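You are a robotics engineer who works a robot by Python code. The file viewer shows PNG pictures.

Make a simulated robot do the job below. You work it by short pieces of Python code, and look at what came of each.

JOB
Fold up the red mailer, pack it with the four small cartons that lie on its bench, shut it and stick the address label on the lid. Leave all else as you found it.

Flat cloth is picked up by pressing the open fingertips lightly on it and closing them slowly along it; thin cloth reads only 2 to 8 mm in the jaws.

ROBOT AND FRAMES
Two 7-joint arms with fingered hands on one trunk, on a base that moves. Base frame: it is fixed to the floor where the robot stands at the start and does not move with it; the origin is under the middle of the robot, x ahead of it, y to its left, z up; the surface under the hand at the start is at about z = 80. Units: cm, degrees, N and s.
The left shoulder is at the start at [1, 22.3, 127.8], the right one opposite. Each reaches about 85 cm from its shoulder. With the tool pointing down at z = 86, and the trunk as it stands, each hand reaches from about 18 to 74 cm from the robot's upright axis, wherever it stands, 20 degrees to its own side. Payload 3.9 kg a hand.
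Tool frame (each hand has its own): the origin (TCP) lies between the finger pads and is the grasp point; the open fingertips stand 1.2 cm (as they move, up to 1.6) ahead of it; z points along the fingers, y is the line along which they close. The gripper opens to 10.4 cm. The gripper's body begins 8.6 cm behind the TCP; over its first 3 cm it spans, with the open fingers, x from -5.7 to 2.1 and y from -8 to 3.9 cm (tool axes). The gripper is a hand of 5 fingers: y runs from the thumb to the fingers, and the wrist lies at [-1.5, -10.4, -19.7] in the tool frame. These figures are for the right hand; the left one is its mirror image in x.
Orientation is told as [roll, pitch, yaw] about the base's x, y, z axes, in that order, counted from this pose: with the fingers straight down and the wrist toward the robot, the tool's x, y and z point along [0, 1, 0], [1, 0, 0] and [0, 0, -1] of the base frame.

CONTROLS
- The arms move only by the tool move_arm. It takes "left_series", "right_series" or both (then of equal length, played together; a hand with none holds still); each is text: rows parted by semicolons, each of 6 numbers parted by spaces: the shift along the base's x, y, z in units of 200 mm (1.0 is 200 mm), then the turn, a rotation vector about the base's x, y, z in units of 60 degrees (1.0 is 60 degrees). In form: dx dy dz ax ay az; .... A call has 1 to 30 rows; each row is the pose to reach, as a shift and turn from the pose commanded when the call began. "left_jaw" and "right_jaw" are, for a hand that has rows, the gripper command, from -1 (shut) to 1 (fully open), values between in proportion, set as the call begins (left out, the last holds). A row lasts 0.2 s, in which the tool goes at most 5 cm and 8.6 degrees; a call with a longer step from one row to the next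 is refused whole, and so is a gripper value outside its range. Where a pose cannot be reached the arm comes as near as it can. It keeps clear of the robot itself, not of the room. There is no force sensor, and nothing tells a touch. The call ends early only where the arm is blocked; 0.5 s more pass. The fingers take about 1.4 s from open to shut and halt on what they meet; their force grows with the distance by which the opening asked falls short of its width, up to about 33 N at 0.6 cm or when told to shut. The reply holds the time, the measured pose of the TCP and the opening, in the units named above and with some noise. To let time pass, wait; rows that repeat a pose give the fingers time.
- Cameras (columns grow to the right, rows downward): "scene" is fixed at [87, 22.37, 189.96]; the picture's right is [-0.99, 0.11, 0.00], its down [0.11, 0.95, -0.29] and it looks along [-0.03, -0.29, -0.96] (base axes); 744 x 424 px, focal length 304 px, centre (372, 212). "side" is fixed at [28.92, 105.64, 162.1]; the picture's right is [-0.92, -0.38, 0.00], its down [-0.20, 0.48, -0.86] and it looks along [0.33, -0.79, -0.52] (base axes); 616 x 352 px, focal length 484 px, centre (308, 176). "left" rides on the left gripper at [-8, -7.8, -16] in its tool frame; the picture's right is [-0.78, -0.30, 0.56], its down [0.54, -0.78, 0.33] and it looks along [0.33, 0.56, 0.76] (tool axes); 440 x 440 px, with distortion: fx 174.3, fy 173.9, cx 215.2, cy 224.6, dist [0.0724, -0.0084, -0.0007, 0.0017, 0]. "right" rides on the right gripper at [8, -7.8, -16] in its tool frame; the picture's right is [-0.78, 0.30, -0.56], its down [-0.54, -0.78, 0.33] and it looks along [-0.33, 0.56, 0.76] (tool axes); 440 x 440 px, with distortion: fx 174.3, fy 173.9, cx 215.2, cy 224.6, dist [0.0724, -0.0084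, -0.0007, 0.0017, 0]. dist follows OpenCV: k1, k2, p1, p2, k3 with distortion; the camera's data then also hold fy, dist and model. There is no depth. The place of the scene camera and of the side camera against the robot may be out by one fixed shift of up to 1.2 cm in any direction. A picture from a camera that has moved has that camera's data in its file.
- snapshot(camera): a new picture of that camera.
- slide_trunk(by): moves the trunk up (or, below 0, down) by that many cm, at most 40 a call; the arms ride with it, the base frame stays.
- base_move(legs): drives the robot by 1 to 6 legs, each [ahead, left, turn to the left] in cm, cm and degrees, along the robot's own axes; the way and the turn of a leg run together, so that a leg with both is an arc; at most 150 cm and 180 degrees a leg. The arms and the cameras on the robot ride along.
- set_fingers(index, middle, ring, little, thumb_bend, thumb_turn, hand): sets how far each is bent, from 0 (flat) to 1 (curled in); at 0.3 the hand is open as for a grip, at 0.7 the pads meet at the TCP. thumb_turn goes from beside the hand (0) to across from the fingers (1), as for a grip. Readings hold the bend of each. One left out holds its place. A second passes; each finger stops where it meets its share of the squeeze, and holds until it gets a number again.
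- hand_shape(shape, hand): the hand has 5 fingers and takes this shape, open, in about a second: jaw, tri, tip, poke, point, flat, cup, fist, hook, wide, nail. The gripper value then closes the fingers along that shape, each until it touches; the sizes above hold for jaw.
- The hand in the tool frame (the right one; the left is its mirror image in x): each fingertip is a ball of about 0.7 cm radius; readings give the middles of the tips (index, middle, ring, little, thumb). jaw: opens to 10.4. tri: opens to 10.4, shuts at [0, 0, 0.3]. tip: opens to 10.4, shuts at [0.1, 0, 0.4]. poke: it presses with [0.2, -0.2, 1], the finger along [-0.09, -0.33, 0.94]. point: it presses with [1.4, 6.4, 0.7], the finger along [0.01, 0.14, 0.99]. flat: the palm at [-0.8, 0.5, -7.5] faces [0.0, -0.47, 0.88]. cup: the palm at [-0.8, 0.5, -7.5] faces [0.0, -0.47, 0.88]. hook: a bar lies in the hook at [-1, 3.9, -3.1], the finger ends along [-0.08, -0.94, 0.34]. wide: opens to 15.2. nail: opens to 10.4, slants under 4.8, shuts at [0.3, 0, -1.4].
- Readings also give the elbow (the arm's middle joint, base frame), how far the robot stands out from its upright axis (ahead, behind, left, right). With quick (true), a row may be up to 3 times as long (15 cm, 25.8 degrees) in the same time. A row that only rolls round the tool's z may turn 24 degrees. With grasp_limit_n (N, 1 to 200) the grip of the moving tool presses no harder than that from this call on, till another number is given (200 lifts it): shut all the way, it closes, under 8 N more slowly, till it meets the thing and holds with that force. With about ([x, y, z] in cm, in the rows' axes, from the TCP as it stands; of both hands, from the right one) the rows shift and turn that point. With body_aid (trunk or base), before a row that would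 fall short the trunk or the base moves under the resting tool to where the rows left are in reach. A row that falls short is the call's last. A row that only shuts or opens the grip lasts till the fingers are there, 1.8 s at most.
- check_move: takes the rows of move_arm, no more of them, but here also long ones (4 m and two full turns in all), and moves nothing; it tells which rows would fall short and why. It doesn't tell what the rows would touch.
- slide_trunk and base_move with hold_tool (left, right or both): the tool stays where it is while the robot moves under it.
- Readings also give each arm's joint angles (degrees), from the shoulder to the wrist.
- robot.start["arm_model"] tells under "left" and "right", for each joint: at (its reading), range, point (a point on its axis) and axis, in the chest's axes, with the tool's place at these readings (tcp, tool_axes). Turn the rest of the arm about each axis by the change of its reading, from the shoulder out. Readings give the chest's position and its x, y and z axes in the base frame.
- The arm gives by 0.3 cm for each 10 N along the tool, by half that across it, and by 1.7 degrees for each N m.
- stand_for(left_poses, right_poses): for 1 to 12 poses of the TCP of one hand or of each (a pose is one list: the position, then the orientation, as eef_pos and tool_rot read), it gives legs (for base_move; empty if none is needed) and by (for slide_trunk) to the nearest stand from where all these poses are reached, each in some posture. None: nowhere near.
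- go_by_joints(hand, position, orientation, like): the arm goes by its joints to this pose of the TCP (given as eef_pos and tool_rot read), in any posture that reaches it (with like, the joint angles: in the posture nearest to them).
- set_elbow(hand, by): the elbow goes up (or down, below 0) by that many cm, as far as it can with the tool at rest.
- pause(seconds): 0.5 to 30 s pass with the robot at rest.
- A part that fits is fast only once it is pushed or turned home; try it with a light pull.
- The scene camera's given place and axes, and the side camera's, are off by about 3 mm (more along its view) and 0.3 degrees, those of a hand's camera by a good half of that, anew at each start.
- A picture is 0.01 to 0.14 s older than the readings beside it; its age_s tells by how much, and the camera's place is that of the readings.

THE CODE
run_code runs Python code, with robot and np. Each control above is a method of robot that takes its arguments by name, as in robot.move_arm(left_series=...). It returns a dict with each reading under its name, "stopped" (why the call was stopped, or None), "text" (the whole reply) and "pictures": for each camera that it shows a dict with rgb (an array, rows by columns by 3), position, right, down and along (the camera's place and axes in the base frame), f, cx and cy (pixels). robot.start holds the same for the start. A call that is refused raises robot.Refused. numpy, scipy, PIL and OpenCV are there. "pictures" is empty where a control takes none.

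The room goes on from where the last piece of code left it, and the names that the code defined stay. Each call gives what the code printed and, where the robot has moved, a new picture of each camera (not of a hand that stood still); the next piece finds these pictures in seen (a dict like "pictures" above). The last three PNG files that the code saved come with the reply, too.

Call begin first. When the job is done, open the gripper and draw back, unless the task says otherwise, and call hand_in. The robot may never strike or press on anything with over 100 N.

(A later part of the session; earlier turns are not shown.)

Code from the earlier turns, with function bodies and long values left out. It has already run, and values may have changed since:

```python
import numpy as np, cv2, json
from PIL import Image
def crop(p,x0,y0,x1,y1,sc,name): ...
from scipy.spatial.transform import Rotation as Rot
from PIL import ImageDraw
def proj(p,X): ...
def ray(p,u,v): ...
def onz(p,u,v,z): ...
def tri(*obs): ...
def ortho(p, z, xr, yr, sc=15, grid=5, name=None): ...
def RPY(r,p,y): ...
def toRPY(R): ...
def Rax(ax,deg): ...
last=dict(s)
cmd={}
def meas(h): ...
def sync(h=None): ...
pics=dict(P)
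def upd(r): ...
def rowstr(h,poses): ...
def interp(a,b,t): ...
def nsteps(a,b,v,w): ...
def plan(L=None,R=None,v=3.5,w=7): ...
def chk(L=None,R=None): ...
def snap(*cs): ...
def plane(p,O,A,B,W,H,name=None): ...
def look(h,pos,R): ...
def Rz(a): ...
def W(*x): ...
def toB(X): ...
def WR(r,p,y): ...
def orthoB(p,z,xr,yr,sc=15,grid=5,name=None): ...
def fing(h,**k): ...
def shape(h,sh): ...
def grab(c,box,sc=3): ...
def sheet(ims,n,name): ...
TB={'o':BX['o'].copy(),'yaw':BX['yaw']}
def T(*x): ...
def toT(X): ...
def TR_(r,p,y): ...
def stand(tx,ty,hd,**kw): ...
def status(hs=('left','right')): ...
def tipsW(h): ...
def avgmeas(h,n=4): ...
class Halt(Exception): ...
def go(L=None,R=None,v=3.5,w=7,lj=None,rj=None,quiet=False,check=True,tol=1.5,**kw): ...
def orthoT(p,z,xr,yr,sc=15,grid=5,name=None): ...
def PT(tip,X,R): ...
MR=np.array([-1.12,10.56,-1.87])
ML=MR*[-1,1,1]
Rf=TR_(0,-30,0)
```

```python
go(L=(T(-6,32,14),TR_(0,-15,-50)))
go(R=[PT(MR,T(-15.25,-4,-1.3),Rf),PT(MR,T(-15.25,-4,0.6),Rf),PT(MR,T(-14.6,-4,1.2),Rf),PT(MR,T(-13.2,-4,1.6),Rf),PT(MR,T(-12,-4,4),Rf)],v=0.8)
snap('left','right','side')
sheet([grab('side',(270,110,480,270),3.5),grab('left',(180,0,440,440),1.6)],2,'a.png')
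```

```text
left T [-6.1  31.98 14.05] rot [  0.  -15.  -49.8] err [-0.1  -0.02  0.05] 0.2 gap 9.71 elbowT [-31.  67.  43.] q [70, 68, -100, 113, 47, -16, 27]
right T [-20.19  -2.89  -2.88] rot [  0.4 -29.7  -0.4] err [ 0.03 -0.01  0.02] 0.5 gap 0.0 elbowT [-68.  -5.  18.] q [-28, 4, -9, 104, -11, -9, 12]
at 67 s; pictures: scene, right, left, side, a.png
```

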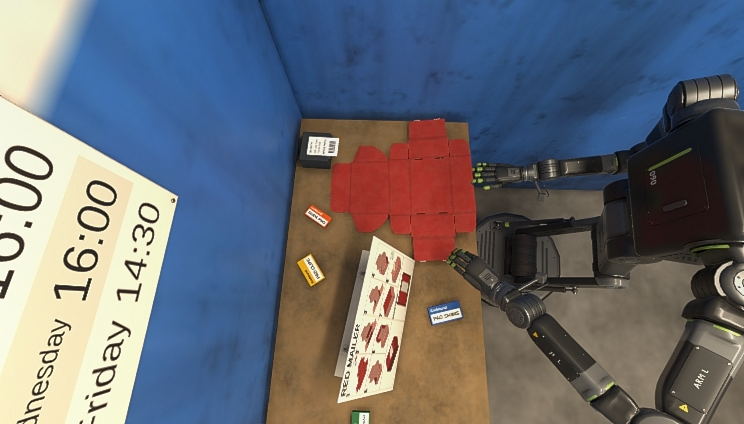

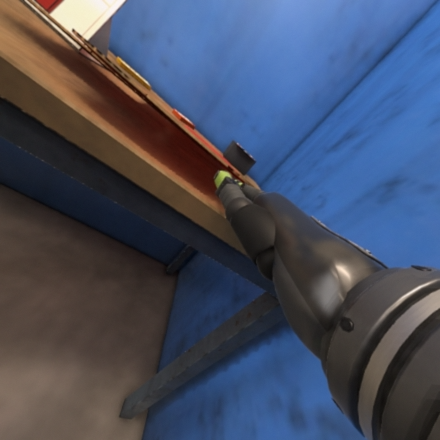

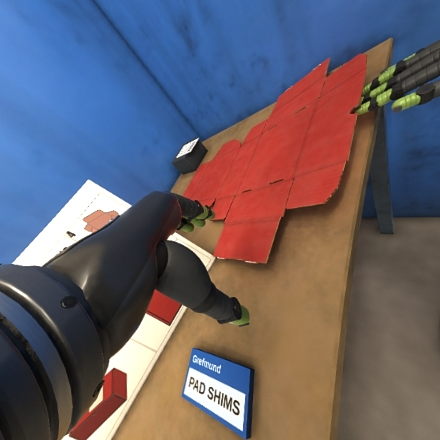

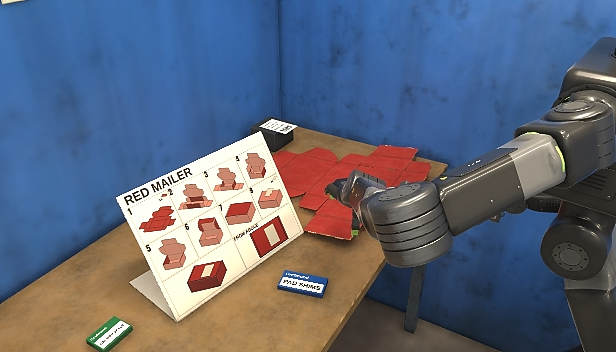

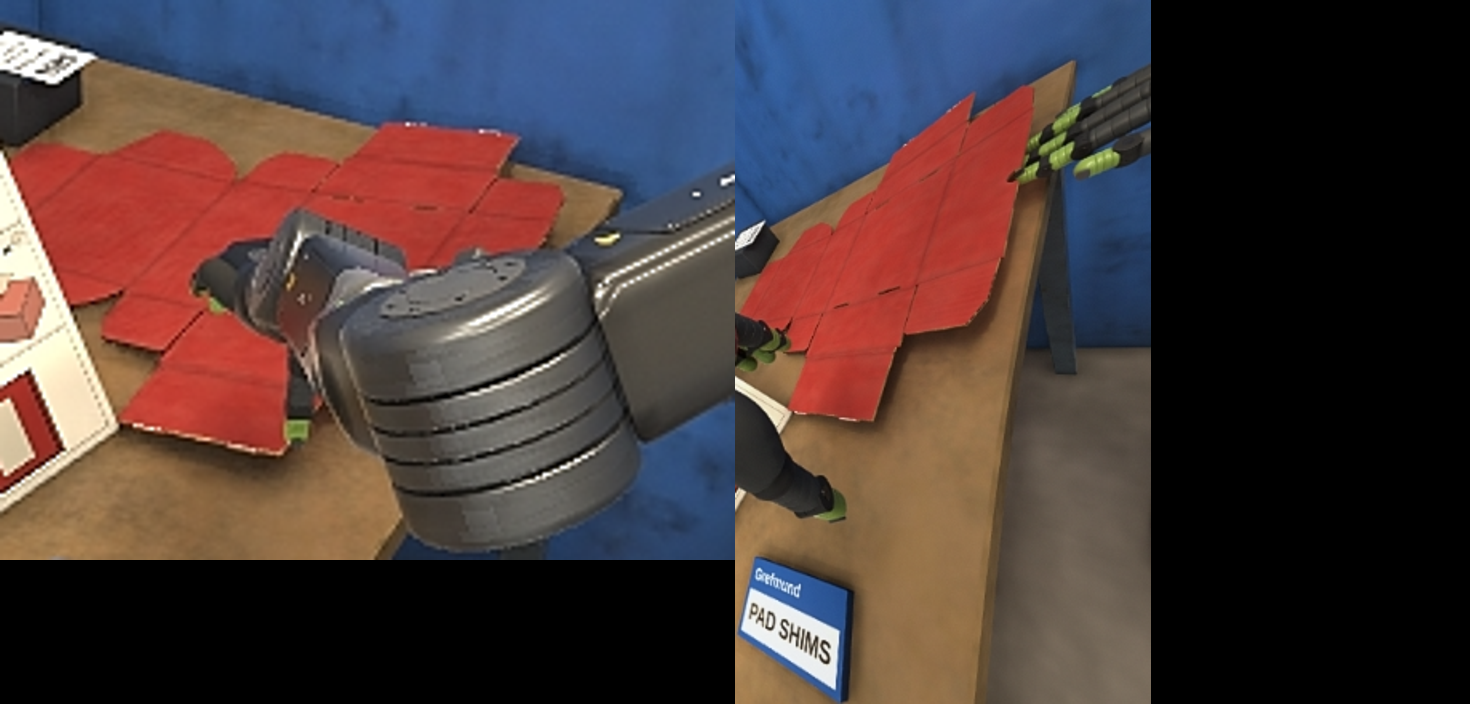

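```python
def trunk(by,**kw):
    r=upd(robot.slide_trunk(by=by,**kw)); print('trunk',r['stopped'],last['chest position'],last['trunk travel left (down, up)'],last['chest axes']); 
    if not kw.get('hold_tool')=='both': sync()
    status()
trunk(-9,hold_tool='both')
snap('left','right','scene')
sheet([grab('left',(320,60,420,160),7),grab('right',(180,130,280,230),7),grab('scene',(290,110,390,210),7)],2,'a.png')
```

```text
trunk None [7.01, 6.21, 119.1] [-30.4, 8.7] [[0.9625, -0.2698, -0.029], [0.2699, 0.9629, -0.0005], [0.0281, -0.0073, 0.9996]]
left T [-6.03 32.01 13.82] rot [  0.  -15.1 -49.8] err [-0.03  0.01 -0.18] 0.2 gap 9.71 elbowT [-32.  68.  38.] q [87, 74, -103, 122, 65, -25, 18]
right T [-20.2   -2.84  -3.15] rot [  0.4 -29.7  -0.4] err [ 0.01  0.04 -0.25] 0.5 gap 0.0 elbowT [-69.  -7.  10.] q [-30, 7, -10, 124, -8, -24, 10]
at 71 s; pictures: scene, side, a.png
```

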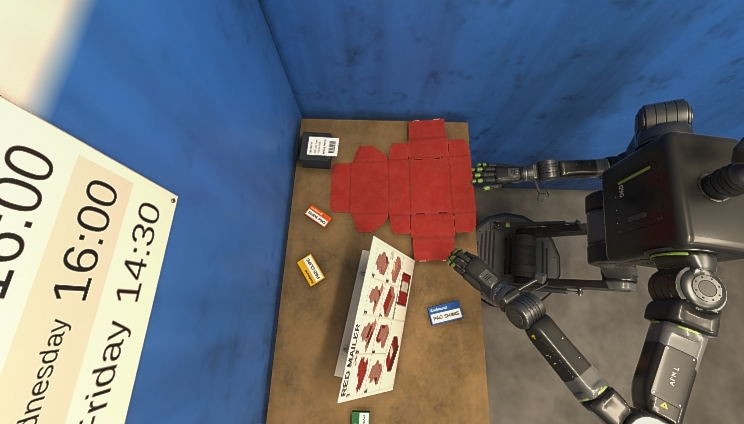

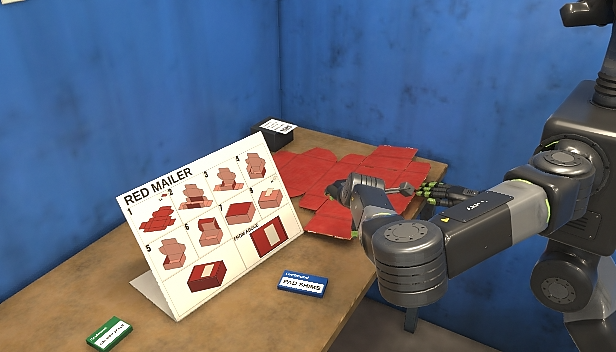

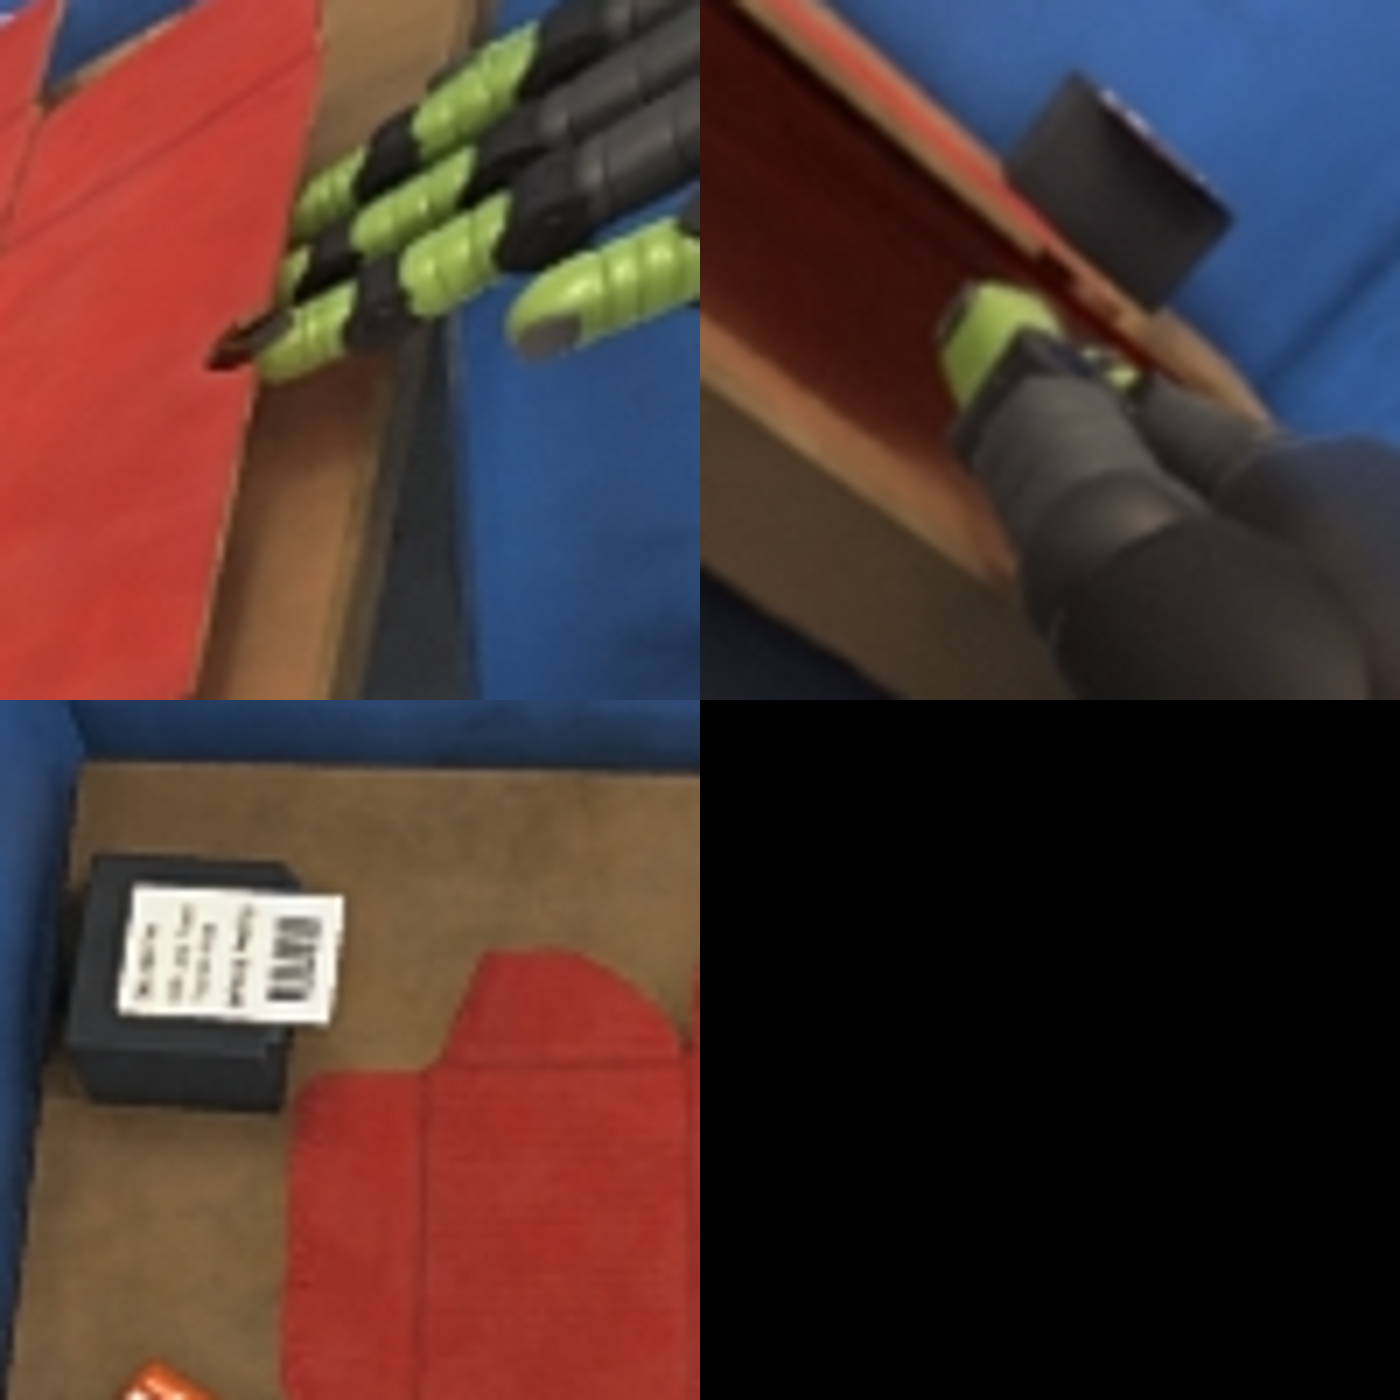

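```python
shape('left','flat'); upd(robot.pause(seconds=1)); print(last['left_fingertips'])
Rl=TR_(0,25,-35)
go(L=[PT(ML,T(2,18,16),TR_(0,5,-45)),PT(ML,T(16.3,6,7),Rl)])
go(L=PT(ML,T(16.3,6,0.5),Rl),v=1.2); print(toT(tipsW('left')),last['left_bend'])
go(R=PT(MR,T(-8.5,-4,4.2),Rf),v=1)
```

```text
[[-1.09, 9.35, -1.97], [1.12, 10.62, -1.87], [3.31, 9.73, -2.44], [5.5, 7.58, -3.59], [-4.08, 5.75, -4.65]]
left T [ 6.99 10.82  9.83] rot [ -0.3  25.  -35. ] err [-0.18 -0.21  0.06] 0.3 gap 0.0 elbowT [-15.  33.  36.] q [86, 1, -96, 40, 88, -70, 12]
left T [ 7.28 10.87  3.54] rot [ -0.3  24.3 -34.9] err [ 0.11 -0.16  0.27] 0.8 gap 0.0 elbowT [-16.  31.  32.] q [80, -2, -95, 32, 86, -65, 9]
[[14.32  4.64  1.49]
 [16.5   5.82  0.87]
 [17.27  7.95  1.74]
 [17.31 10.6   3.67]
 [10.84  3.44  5.43]] [0.02, 0.0, 0.0, 0.0, 0.32, 0.0]
right T [-16.72  -2.92  -2.68] rot [  0.4 -29.7  -0.4] err [-0.01 -0.04  0.02] 0.5 gap 0.0 elbowT [-66.  -7.   9.] q [-24, 7, -11, 120, -8, -28, 10]
at 82 s; pictures: scene, right, left, side
```

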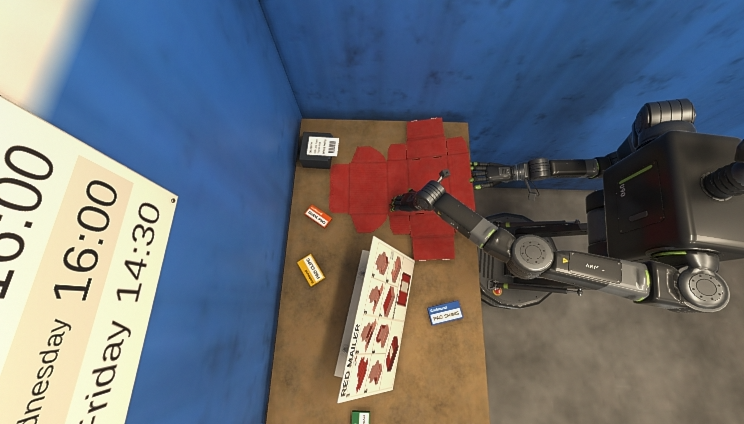

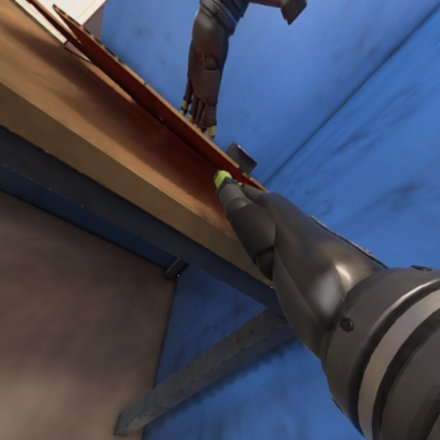

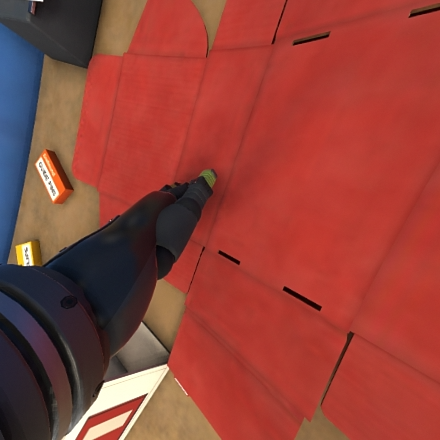

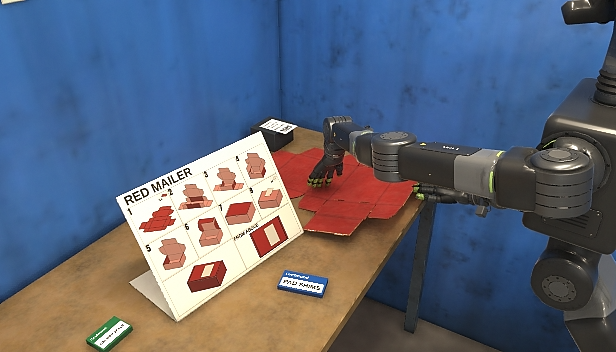

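```python
def arc(r,a,y,cx=10.3): return T(cx-r*np.cos(np.radians(a)),y,r*np.sin(np.radians(a)))
go(R=[PT(MR,arc(19.2,a,-4+(a-13)/30*3),Rf) for a in (18,23,28)],v=1)
snap('scene','left','side'); i1=grab('scene',(320,110,500,280),4)
go(R=[PT(MR,arc(19.2,a,-4+(a-13)/30*3),Rf) for a in (33,38,43)],v=1)
print(toT(tipsW('left')))
sheet([i1,grab('scene',(320,110,500,280),4)],2,'a.png')
```

```text
right T [-14.91  -1.52   2.1 ] rot [  0.5 -29.8  -0.5] err [-0.05 -0.14 -0.01] 0.5 gap 0.0 elbowT [-63. -10.   8.] q [-17, 12, -18, 127, -15, -41, 21]
right T [-12.04   0.09   6.3 ] rot [  0.5 -29.8  -0.5] err [-0.09 -0.03  0.11] 0.5 gap 0.0 elbowT [-58. -10.   7.] q [-8, 11, -22, 129, -15, -52, 22]
[[14.78  4.15  2.07]
 [16.89  5.56  1.22]
 [17.46  7.83  1.97]
 [17.46 10.49  3.87]
 [10.98  3.33  5.57]]
at 86 s; pictures: scene, right, left, side, a.png
```

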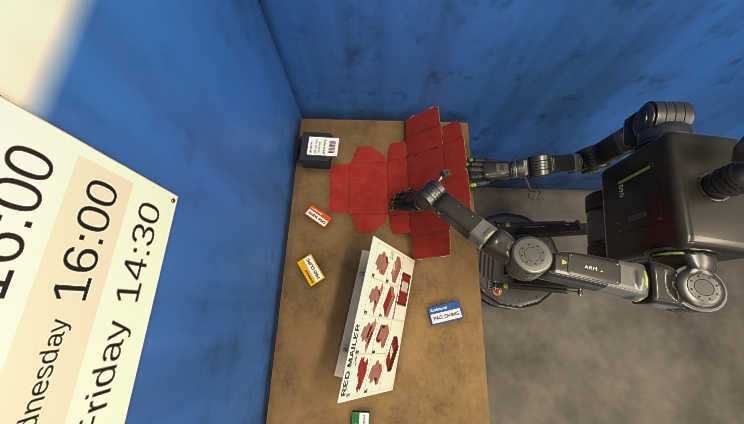

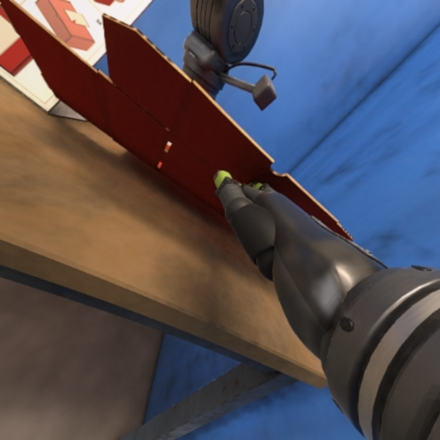

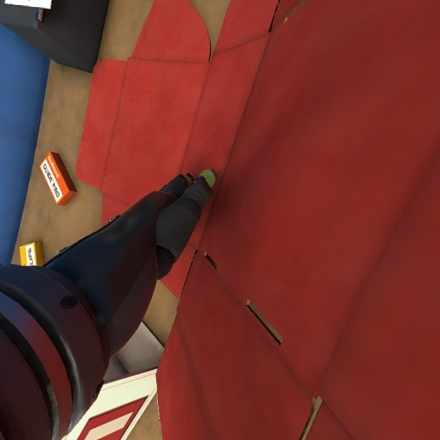

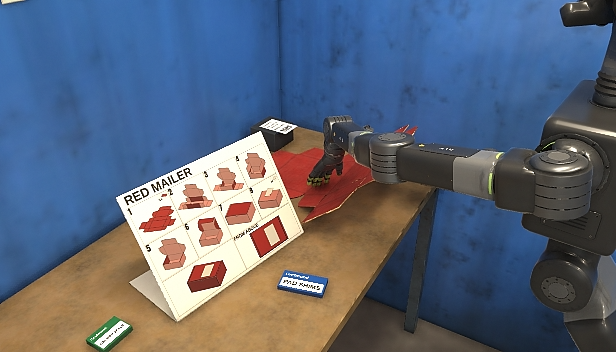

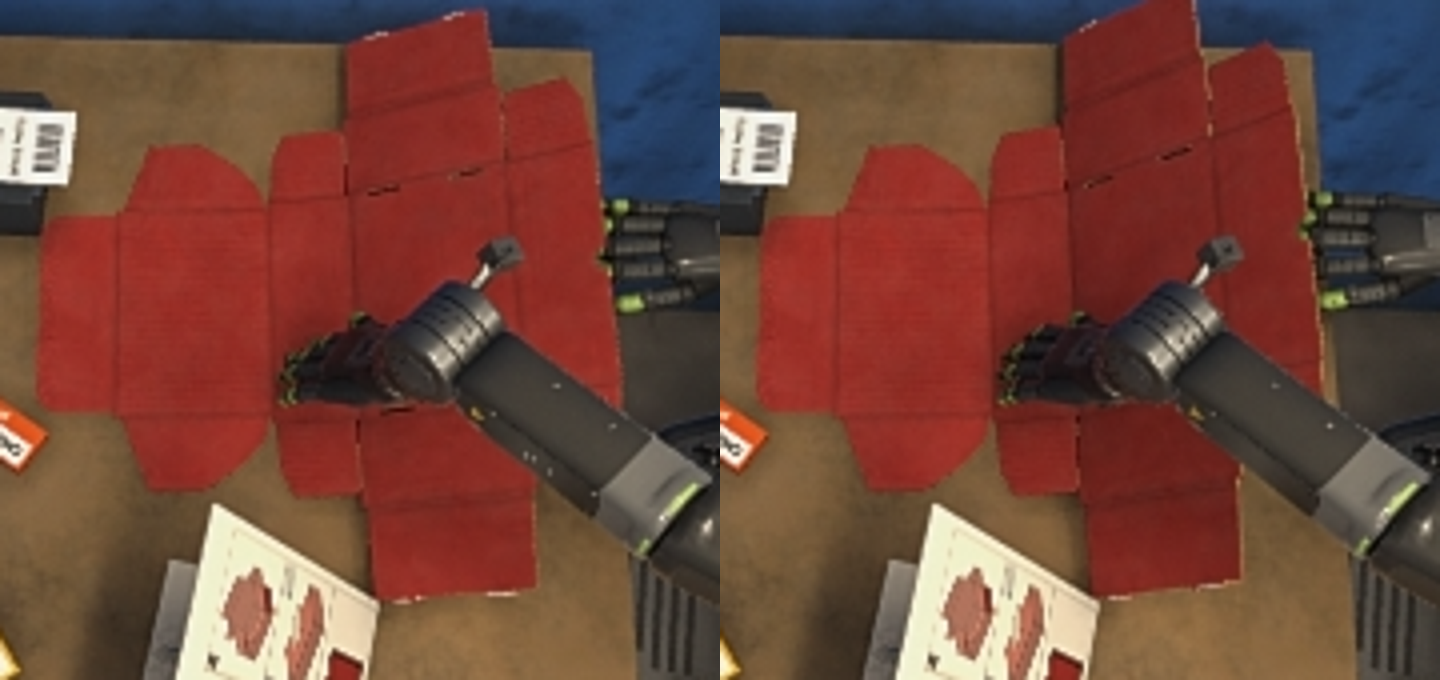

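```python
from scipy.optimize import least_squares
def mir(pl): return [(x,-y) for x,y in pl]
earF=[(-7.9,11.6),(-7.9,18.8),(-14.0,18.8),(-15.1,16.3),(-15.4,11.6)]
earB=[(7.95,11.6),(7.95,18.8),(14.0,18.8),(15.3,16.3),(15.6,11.6)]
wing=[(16.0,10.8),(16.3,12.2),(17.2,13.8),(18.6,15.3),(22.4,18.0),(27.5,18.0),(29.9,10.8)]
sideP=[(-7.8,11.95),(7.8,11.95),(7.8,20.05),(-7.8,20.05)]
spineP=[(-7.3,20.05),(7.3,20.05),(7.3,20.75),(-7.3,20.75)]
innerP=[(-7.3,20.75),(7.3,20.75),(7.05,28.6),(-7.05,28.6)]
PAN={'base':(None,None,None,[(-7.65,-11.95),(-7.65,11.95),(7.65,11.95),(7.65,-11.95)]),
'F':('base',(-7.65,0),(0,1,0),[(-7.65,-11.6),(-7.65,11.6),(-15.7,11.6),(-15.7,-11.6)]),
'B':('base',(7.65,0),(0,-1,0),[(7.65,-11.6),(7.65,11.6),(15.9,11.6),(15.9,-11.6)]),
'lid':('B',(15.9,0),(0,-1,0),[(15.9,-10.8),(15.9,10.8),(30.75,10.8),(30.75,-10.8)]),
'tuck':('lid',(30.75,0),(0,-1,0),[(30.75,-10.3),(30.75,10.3),(36.6,10.3),(37.9,9.7),(38.4,8.4),(38.4,-8.4),(37.9,-9.7),(36.6,-10.3)])}
for sfx,sg in(('L',1),('R',-1)):
    m=(lambda p:p) if sg>0 else mir; ax=(sg,0,0)
    PAN['eF'+sfx]=('F',(0,11.6*sg),ax,m(earF)); PAN['eB'+sfx]=('B',(0,11.6*sg),ax,m(earB)); PAN['w'+sfx]=('lid',(0,10.8*sg),ax,m(wing))
    PAN['s'+sfx]=('base',(0,11.95*sg),ax,m(sideP)); PAN['p'+sfx]=('s'+sfx,(0,20.05*sg),ax,m(spineP)); PAN['i'+sfx]=('p'+sfx,(0,20.75*sg),ax,m(innerP))
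def frames(st):
    # st: x,y,z,yaw,pitch,roll in T frame + fold angles; gives 4x4 from flat blank coordinates to T
    M={}; A=np.eye(4); A[:3,:3]=Rot.from_euler('xyz',[st.get('roll',0),st.get('pitch',0),st.get('yaw',0)],degrees=True).as_matrix(); A[:3,3]=[st.get('x',0),st.get('y',0),st.get('z',0.15)]
    M['base']=A
    for k,(par,pt,ax,pl) in PAN.items():
        if par is None: continue
        H=np.eye(4); H[:3,:3]=Rax(ax,st.get(k,0)); c=np.array([pt[0],pt[1],0]); H[:3,3]=c-H[:3,:3]@c
        M[k]=M[par]@H
    return M
def pp(st,k,x,y,z=0,M=None): return ((M or frames(st))[k]@np.array([x,y,z,1]))[:3]
def polysT(st):
    M=frames(st); return {k:np.array([pp(st,k,x,y,0,M) for x,y in PAN[k][3]]) for k in PAN}
CO={'scene':np.array([0.85,-0.55,0.]),'side':np.array([0.85,-0.55,0.])}
def cam(c):
    p=dict(pics[c]); 
    if c in CO: p['position']=p['position']+CO[c]
    return p
def over(c,st,box=None,sc=None,only=None,draw=True,size=760):
    p=cam(c) if isinstance(c,str) else c; PL=polysT(st); Hh,Ww=p['rgb'].shape[:2]
    segs={}
    for k,v in PL.items():
        if only and k not in only: continue
        pts=np.concatenate([np.linspace(v[i],v[(i+1)%len(v)],8) for i in range(len(v))]); Xw=T(pts)
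        segs[k]=(proj(p,Xw),((Xw-p['position'])@p['along'])/np.linalg.norm(Xw-p['position'],axis=1)>0.4)
    if box is None:
        a=np.concatenate([s_[ok] for s_,ok in segs.values()]); box=(int(max(0,a[:,0].min()-10)),int(max(0,a[:,1].min()-10)),int(min(Ww,a[:,0].max()+10)),int(min(Hh,a[:,1].max()+10)))
    x0,y0,x1,y1=box
    if sc is None: sc=max(1,round(size/max(x1-x0,y1-y0)))
    im=Image.fromarray(p['rgb'][y0:y1,x0:x1]).resize((int((x1-x0)*sc),int((y1-y0)*sc)),Image.BICUBIC); d=ImageDraw.Draw(im,'RGBA')
    if draw:
        for k,(uv,ok) in segs.items():
            q=(uv-[x0,y0])*sc
            for i in range(len(q)-1):
                if ok[i] and ok[i+1]: d.line([tuple(q[i]),tuple(q[i+1])],fill=(0,255,255,170))
    d.text((3,3),'%s box %s sc %g'%(c if isinstance(c,str) else '',box,sc),fill=(255,255,0,255))
    return im
# silhouette fit
def masks(p):
    hsv=cv2.cvtColor(p['rgb'],cv2.COLOR_RGB2HSV).astype(int); r,g,b=[p['rgb'][...,i].astype(float) for i in range(3)]
    red=(r>1.9*g)&(r>1.9*b)&(r>35)
    bg=((r>g*1.1)&(r<1.7*g)&(g>b*1.25)&(r>60))|((b>r*1.5)&(b>60))
    return red,bg
def silh(p,st,ss=2):
    Hh,Ww=p['rgb'].shape[:2]; m=np.zeros((Hh*ss,Ww*ss),np.uint8)
    for k,v in polysT(st).items():
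        pts=np.concatenate([np.linspace(v[i],v[(i+1)%len(v)],5,endpoint=False) for i in range(len(v))]); Xw=T(pts)
        uv=np.clip(proj(p,Xw),-3000,3000)
        cv2.fillPoly(m,[np.round((uv*ss-0.5)*16).astype(np.int32)],255,cv2.LINE_8,4)
    return cv2.resize(m,(Ww,Hh),interpolation=cv2.INTER_AREA)/255.
def fitsil(st,keys,cams,iters=3):
    ps=[cam(c) if isinstance(c,str) else c for c in cams]; ms=[masks(p) for p in ps]
    st=dict(st)
    def cost(s_):
        c=0
        for p,(red,bg),near in zip(ps,ms,nears):
            m=silh(p,s_); c+=(m*bg).sum()+((1-m)*(red&near)).sum()
        return c
    nears=[cv2.dilate((silh(p,st)>0).astype(np.uint8),np.ones((41,41),np.uint8))>0 for p in ps]
    best=cost(st)
    for step in [4,2,1,0.5,0.25][:iters+2]:
        for rep in range(6):
            imp=False
            for k in keys:
                d=step*(0.15 if k in('x','y','z') else 0.5 if k in('yaw','roll') else 1.5)
                for sg in(1,-1):
                    while True:
                        s2=dict(st); s2[k]=s2.get(k,0)+sg*d; c=cost(s2)
                        if c<best-1e-6: best=c; st=s2; imp=True
                        else: break
            if not imp: break
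    print('fit',round(best),{k:round(float(st.get(k,0)),2) for k in keys}); return st
pics.update(seen)
def st_from(aB,a0,xl=18.5):
    # back wall tilted by a0 on the lid crease, base by aB
    cx=xl-8.25*np.cos(np.radians(a0)); cz=0.15+8.25*np.sin(np.radians(a0))
    return dict(x=cx-7.65*np.cos(np.radians(aB)),z=cz+7.65*np.sin(np.radians(aB)),pitch=aB,B=aB-a0,lid=a0)
st=st_from(40,12); st=fitsil(st,['x','y','z','yaw','pitch','B','lid','F'],['scene','left','right'])
sheet([over('scene',st),over('left',st),over('right',st)],2,'a.png')
```

```text
fit 5052 {'x': 5.13, 'y': 0.3, 'z': 6.82, 'yaw': 1.0, 'pitch': 40.0, 'B': 27.62, 'lid': 12.0, 'F': 2.62}
at 86 s; pictures: a.png
```

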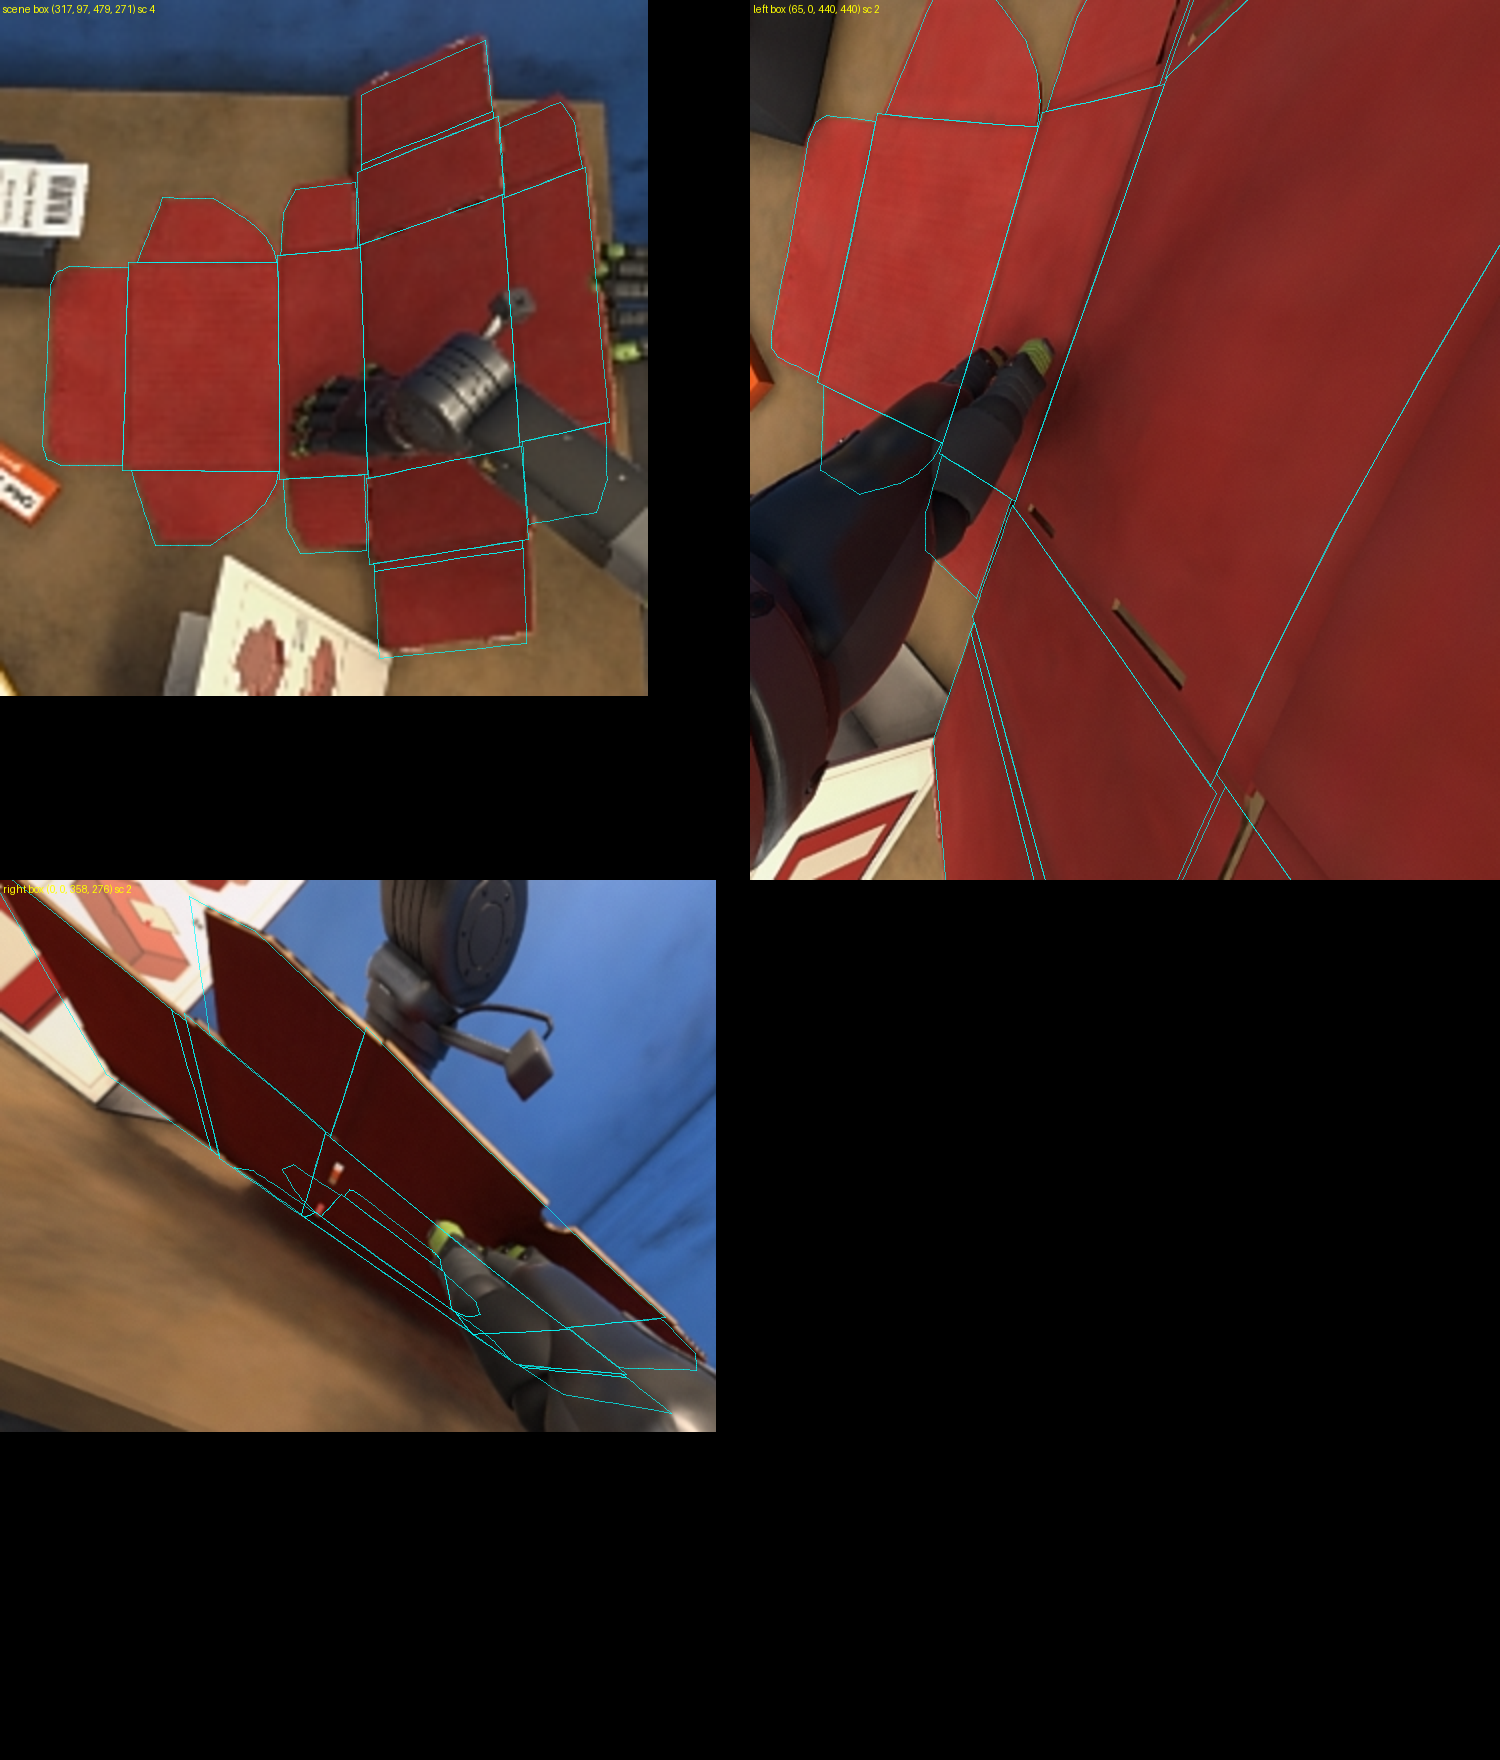

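```python
go(L=PT(ML,T(13.6,6,0.4),Rl),v=0.6); print(toT(tipsW('left')))
snap('scene','left','right')
st=st_from(40,4); st.update(sL=-3,sR=-3); st=fitsil(st,['x','y','z','yaw','pitch','B','lid','F','sL','sR'],['scene','left','right'])
sheet([over('scene',st),over('left',st,size=600)],2,'a.png')
```

```text
left T [ 4.84 10.79  3.63] rot [  0.2  23.3 -34.2] err [ 0.37 -0.24  0.46] 1.9 gap 0.02 elbowT [-15.  35.  33.] q [82, 5, -99, 49, 84, -63, 20]
[[12.35  4.23  2.11]
 [14.49  5.72  1.27]
 [14.89  7.95  2.03]
 [14.86 10.61  3.95]
 [ 8.42  3.4   5.61]]
fit 5438 {'x': 3.21, 'y': 0.37, 'z': 7.44, 'yaw': 3.5, 'pitch': 46.0, 'B': 42.0, 'lid': 1.0, 'F': -5.62, 'sL': -1.5, 'sR': 8.25}
at 87 s; pictures: scene, left, side, a.png
```

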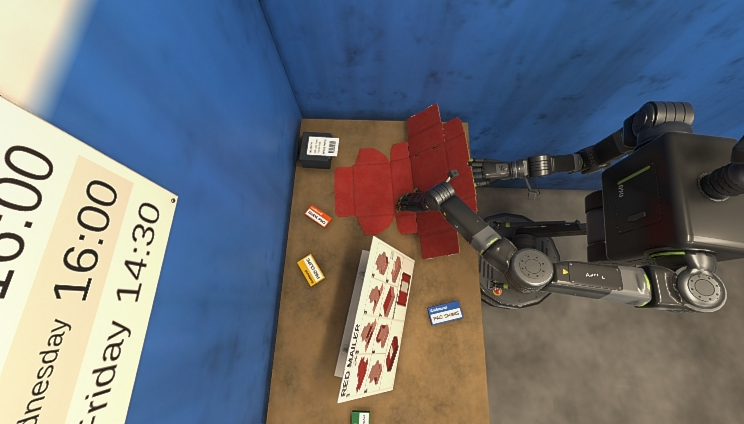

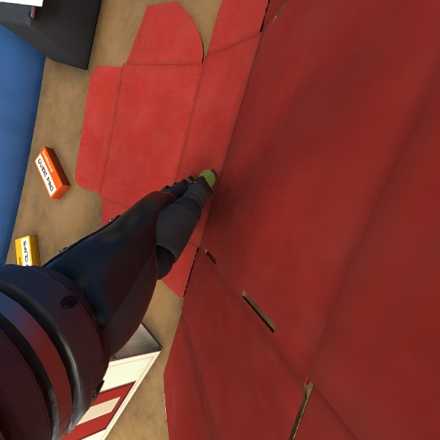

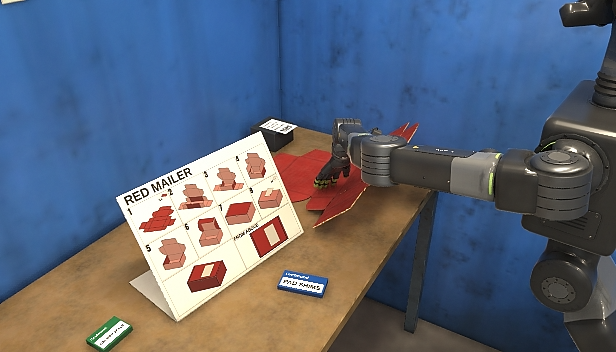

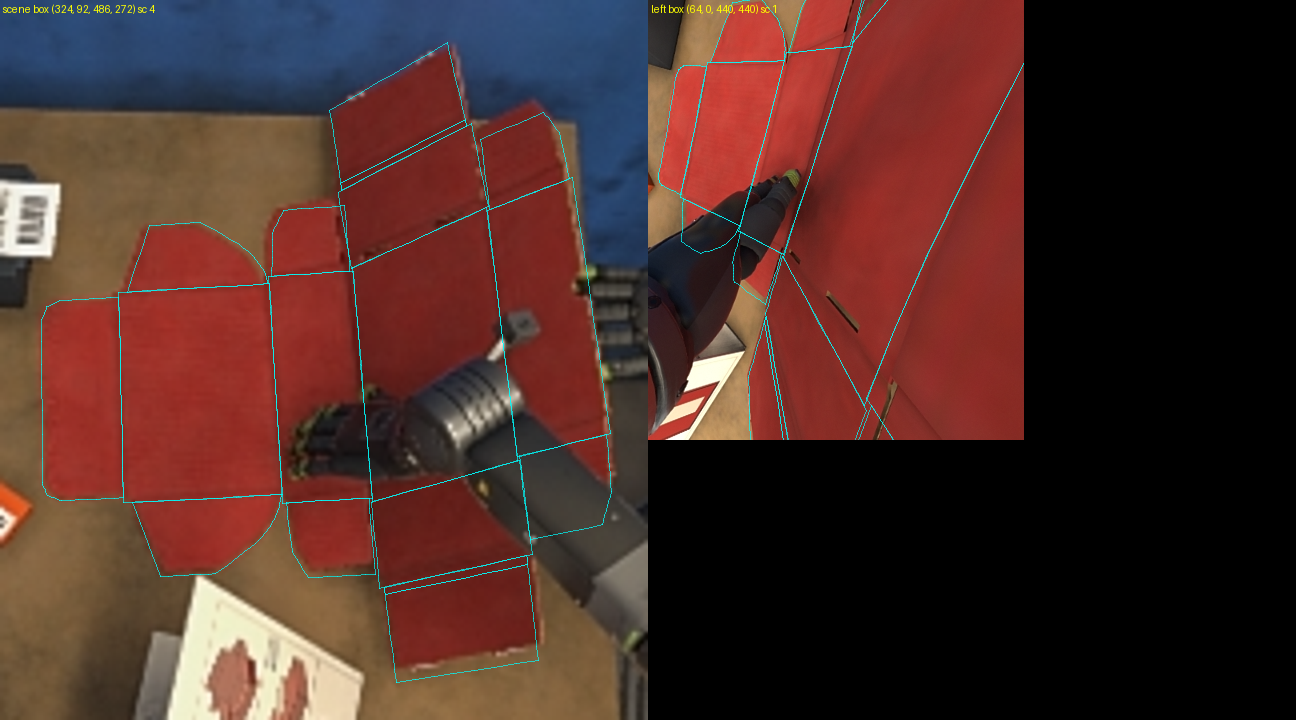

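```python
def redness(p):
    r,g,b=[p['rgb'][...,i].astype(np.float32)+6 for i in range(3)]
    return np.log(r/np.maximum(g,b))
def edgesamples(st,sp=0.6):
    out=[]
    for k in PAN:
        v=np.array(PAN[k][3],float)
        for i in range(len(v)):
            a,b=v[i],v[(i+1)%len(v)]; L=np.linalg.norm(b-a); n=max(1,int(L/sp))
            for t in (np.arange(n)+.5)/n: out.append((k,a+(b-a)*t,(b-a)/L))
    return out
ES=edgesamples(None); EK=np.array([e[0] for e in ES]); EP=np.array([list(e[1])+[0,1] for e in ES]); ED=np.array([list(e[2])+[0,0] for e in ES])
def epts(st):
    M=frames(st); X=np.zeros((len(EP),3));Dd=X.copy()
    for k in PAN:
        i=EK==k; X[i]=(EP[i]@M[k].T)[:,:3]; Dd[i]=(ED[i]@M[k].T)[:,:3]
    return X,Dd
def samp(im,uv): return cv2.remap(im,(uv[...,0]-.5).astype(np.float32),(uv[...,1]-.5).astype(np.float32),cv2.INTER_LINEAR,borderMode=cv2.BORDER_CONSTANT,borderValue=-9)
def fit(st,keys,cams,rng=(1.5,1.0,0.7,0.5),pts=(),quiet=False,prior=1.0):
    ps=[cam(c) if isinstance(c,str) else c for c in cams]; st=dict(st); s0=dict(st)
    rs=[redness(p) for p in ps]; bgs=[(masks(p)[1]|(p['rgb'].min(2)>150)).astype(np.float32) for p in ps]
    for rg in rng:
        X,Dd=epts(st); Xw=T(X); data=[]
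        for p,rn,bg in zip(ps,rs,bgs):
            m=silh(p,st).astype(np.float32); uv=proj(p,Xw); t=proj(p,T(X+0.1*Dd))-uv; t/=np.linalg.norm(t,axis=1,keepdims=True)+1e-9
            n=np.stack([-t[:,1],t[:,0]],1); a=samp(m,(uv+2*n)[None])[0]; b=samp(m,(uv-2*n)[None])[0]
            n[a>b]*=-1; dist=np.linalg.norm(Xw-p['position'],axis=1); dep=(Xw-p['position'])@p['along']
            ok=(np.minimum(a,b)<0.1)&(np.minimum(a,b)>-1)&(np.maximum(a,b)>0.7)&(dep/dist>0.45)
            pxcm=p['f']/np.maximum(dep,1)
            I=[];Tg=[]
            for i in np.where(ok)[0]:
                Rr=max(3,rg*pxcm[i]); ss=np.arange(-Rr-2,Rr+2.01,0.5); q=uv[i]+ss[:,None]*n[i]
                pr=samp(rn,q[None])[0]; pb=samp(bg,q[None])[0]
                c=[j for j in range(3,len(ss)-5) if pr[j]>=0.58>pr[j+1]>-5 and pr[j-3]>0.62 and pb[j+4]>0.5]
                if not c: continue
                j=min(c,key=lambda j:abs(ss[j])); s_=ss[j]+0.5*(pr[j]-0.58)/(pr[j]-pr[j+1]); I.append(i); Tg.append(uv[i]+s_*n[i])
            if I: data.append((p,np.array(I),np.array(Tg),n[I],1/(0.12*pxcm[I]+0.6)))
        def res(v):
            s_=dict(st); s_.update(zip(keys,v)); Xw_=T(epts(s_)[0])
            r=[(((proj(p,Xw_[I])-Tg)*n).sum(1))*w for p,I,Tg,n,w in data]
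            for c,k,x,y,u,vv in pts: r.append((proj(cam(c) if isinstance(c,str) else c,T(pp(s_,k,x,y)))-[u,vv])*1.5)
            r.append(np.array([(s_[k]-s0.get(k,0))/(3 if k in 'xyz' else 25)*prior for k in keys]))
            return np.concatenate(r)
        o=least_squares(res,[st.get(k,0)+1e-3 for k in keys],loss='soft_l1',f_scale=0.7,diff_step=None,max_nfev=25); st.update(zip(keys,o.x))
    if not quiet:
        sd=np.sqrt(np.diag(np.linalg.inv(o.jac.T@o.jac+1e-9*np.eye(len(keys)))))
        print('fit n',[len(d[1]) for d in data],'rms %.2f'%np.sqrt(np.mean(o.fun**2)),' '.join('%s=%.1f(%.1f)'%(k,st[k],e) for k,e in zip(keys,sd)))
    return st
st=st_from(45,12,16.3); st['yaw']=3.5
K=['x','y','z','yaw','pitch','roll','B','lid','F','sL','sR']
st=fit(st,K,['scene','left','right','side'])
go(R=[PT(MR,arc(18.5,a,-1,8.3),Rf) for a in (40,30,20,13)],v=1.5)
snap('scene','left','right','side')
st2=st_from(25,2,16.3); st2['yaw']=3.5
st2=fit(st2,K,['scene','left','right','side'],rng=(3,2,1.5,1,0.6))
sheet([over('scene',st2),over('right',st2,size=700)],2,'a.png')
```

```text
fit n [268, 147, 73, 42] rms 0.74 x=3.3(0.0) y=-0.6(0.0) z=7.1(0.1) yaw=5.1(0.1) pitch=42.2(0.3) roll=-0.0(0.1) B=30.6(0.9) lid=11.4(1.0) F=6.6(0.9) sL=1.3(0.3) sR=0.7(0.6)
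right T [-17.92   0.11  -2.71] rot [  0.3 -30.   -0.2] err [ 0.02 -0.01  0.03] 0.3 gap 0.0 elbowT [-66. -10.   9.] q [-23, 13, -21, 122, -28, -32, 33]
fit n [260, 146, 69, 119] rms 0.63 x=0.7(0.0) y=-0.7(0.0) z=2.2(0.1) yaw=4.7(0.1) pitch=14.0(0.3) roll=-0.0(0.1) B=13.5(1.2) lid=1.6(1.1) F=3.1(0.8) sL=-0.2(0.4) sR=-0.7(1.2)
at 90 s; pictures: scene, right, left, side, a.png
```

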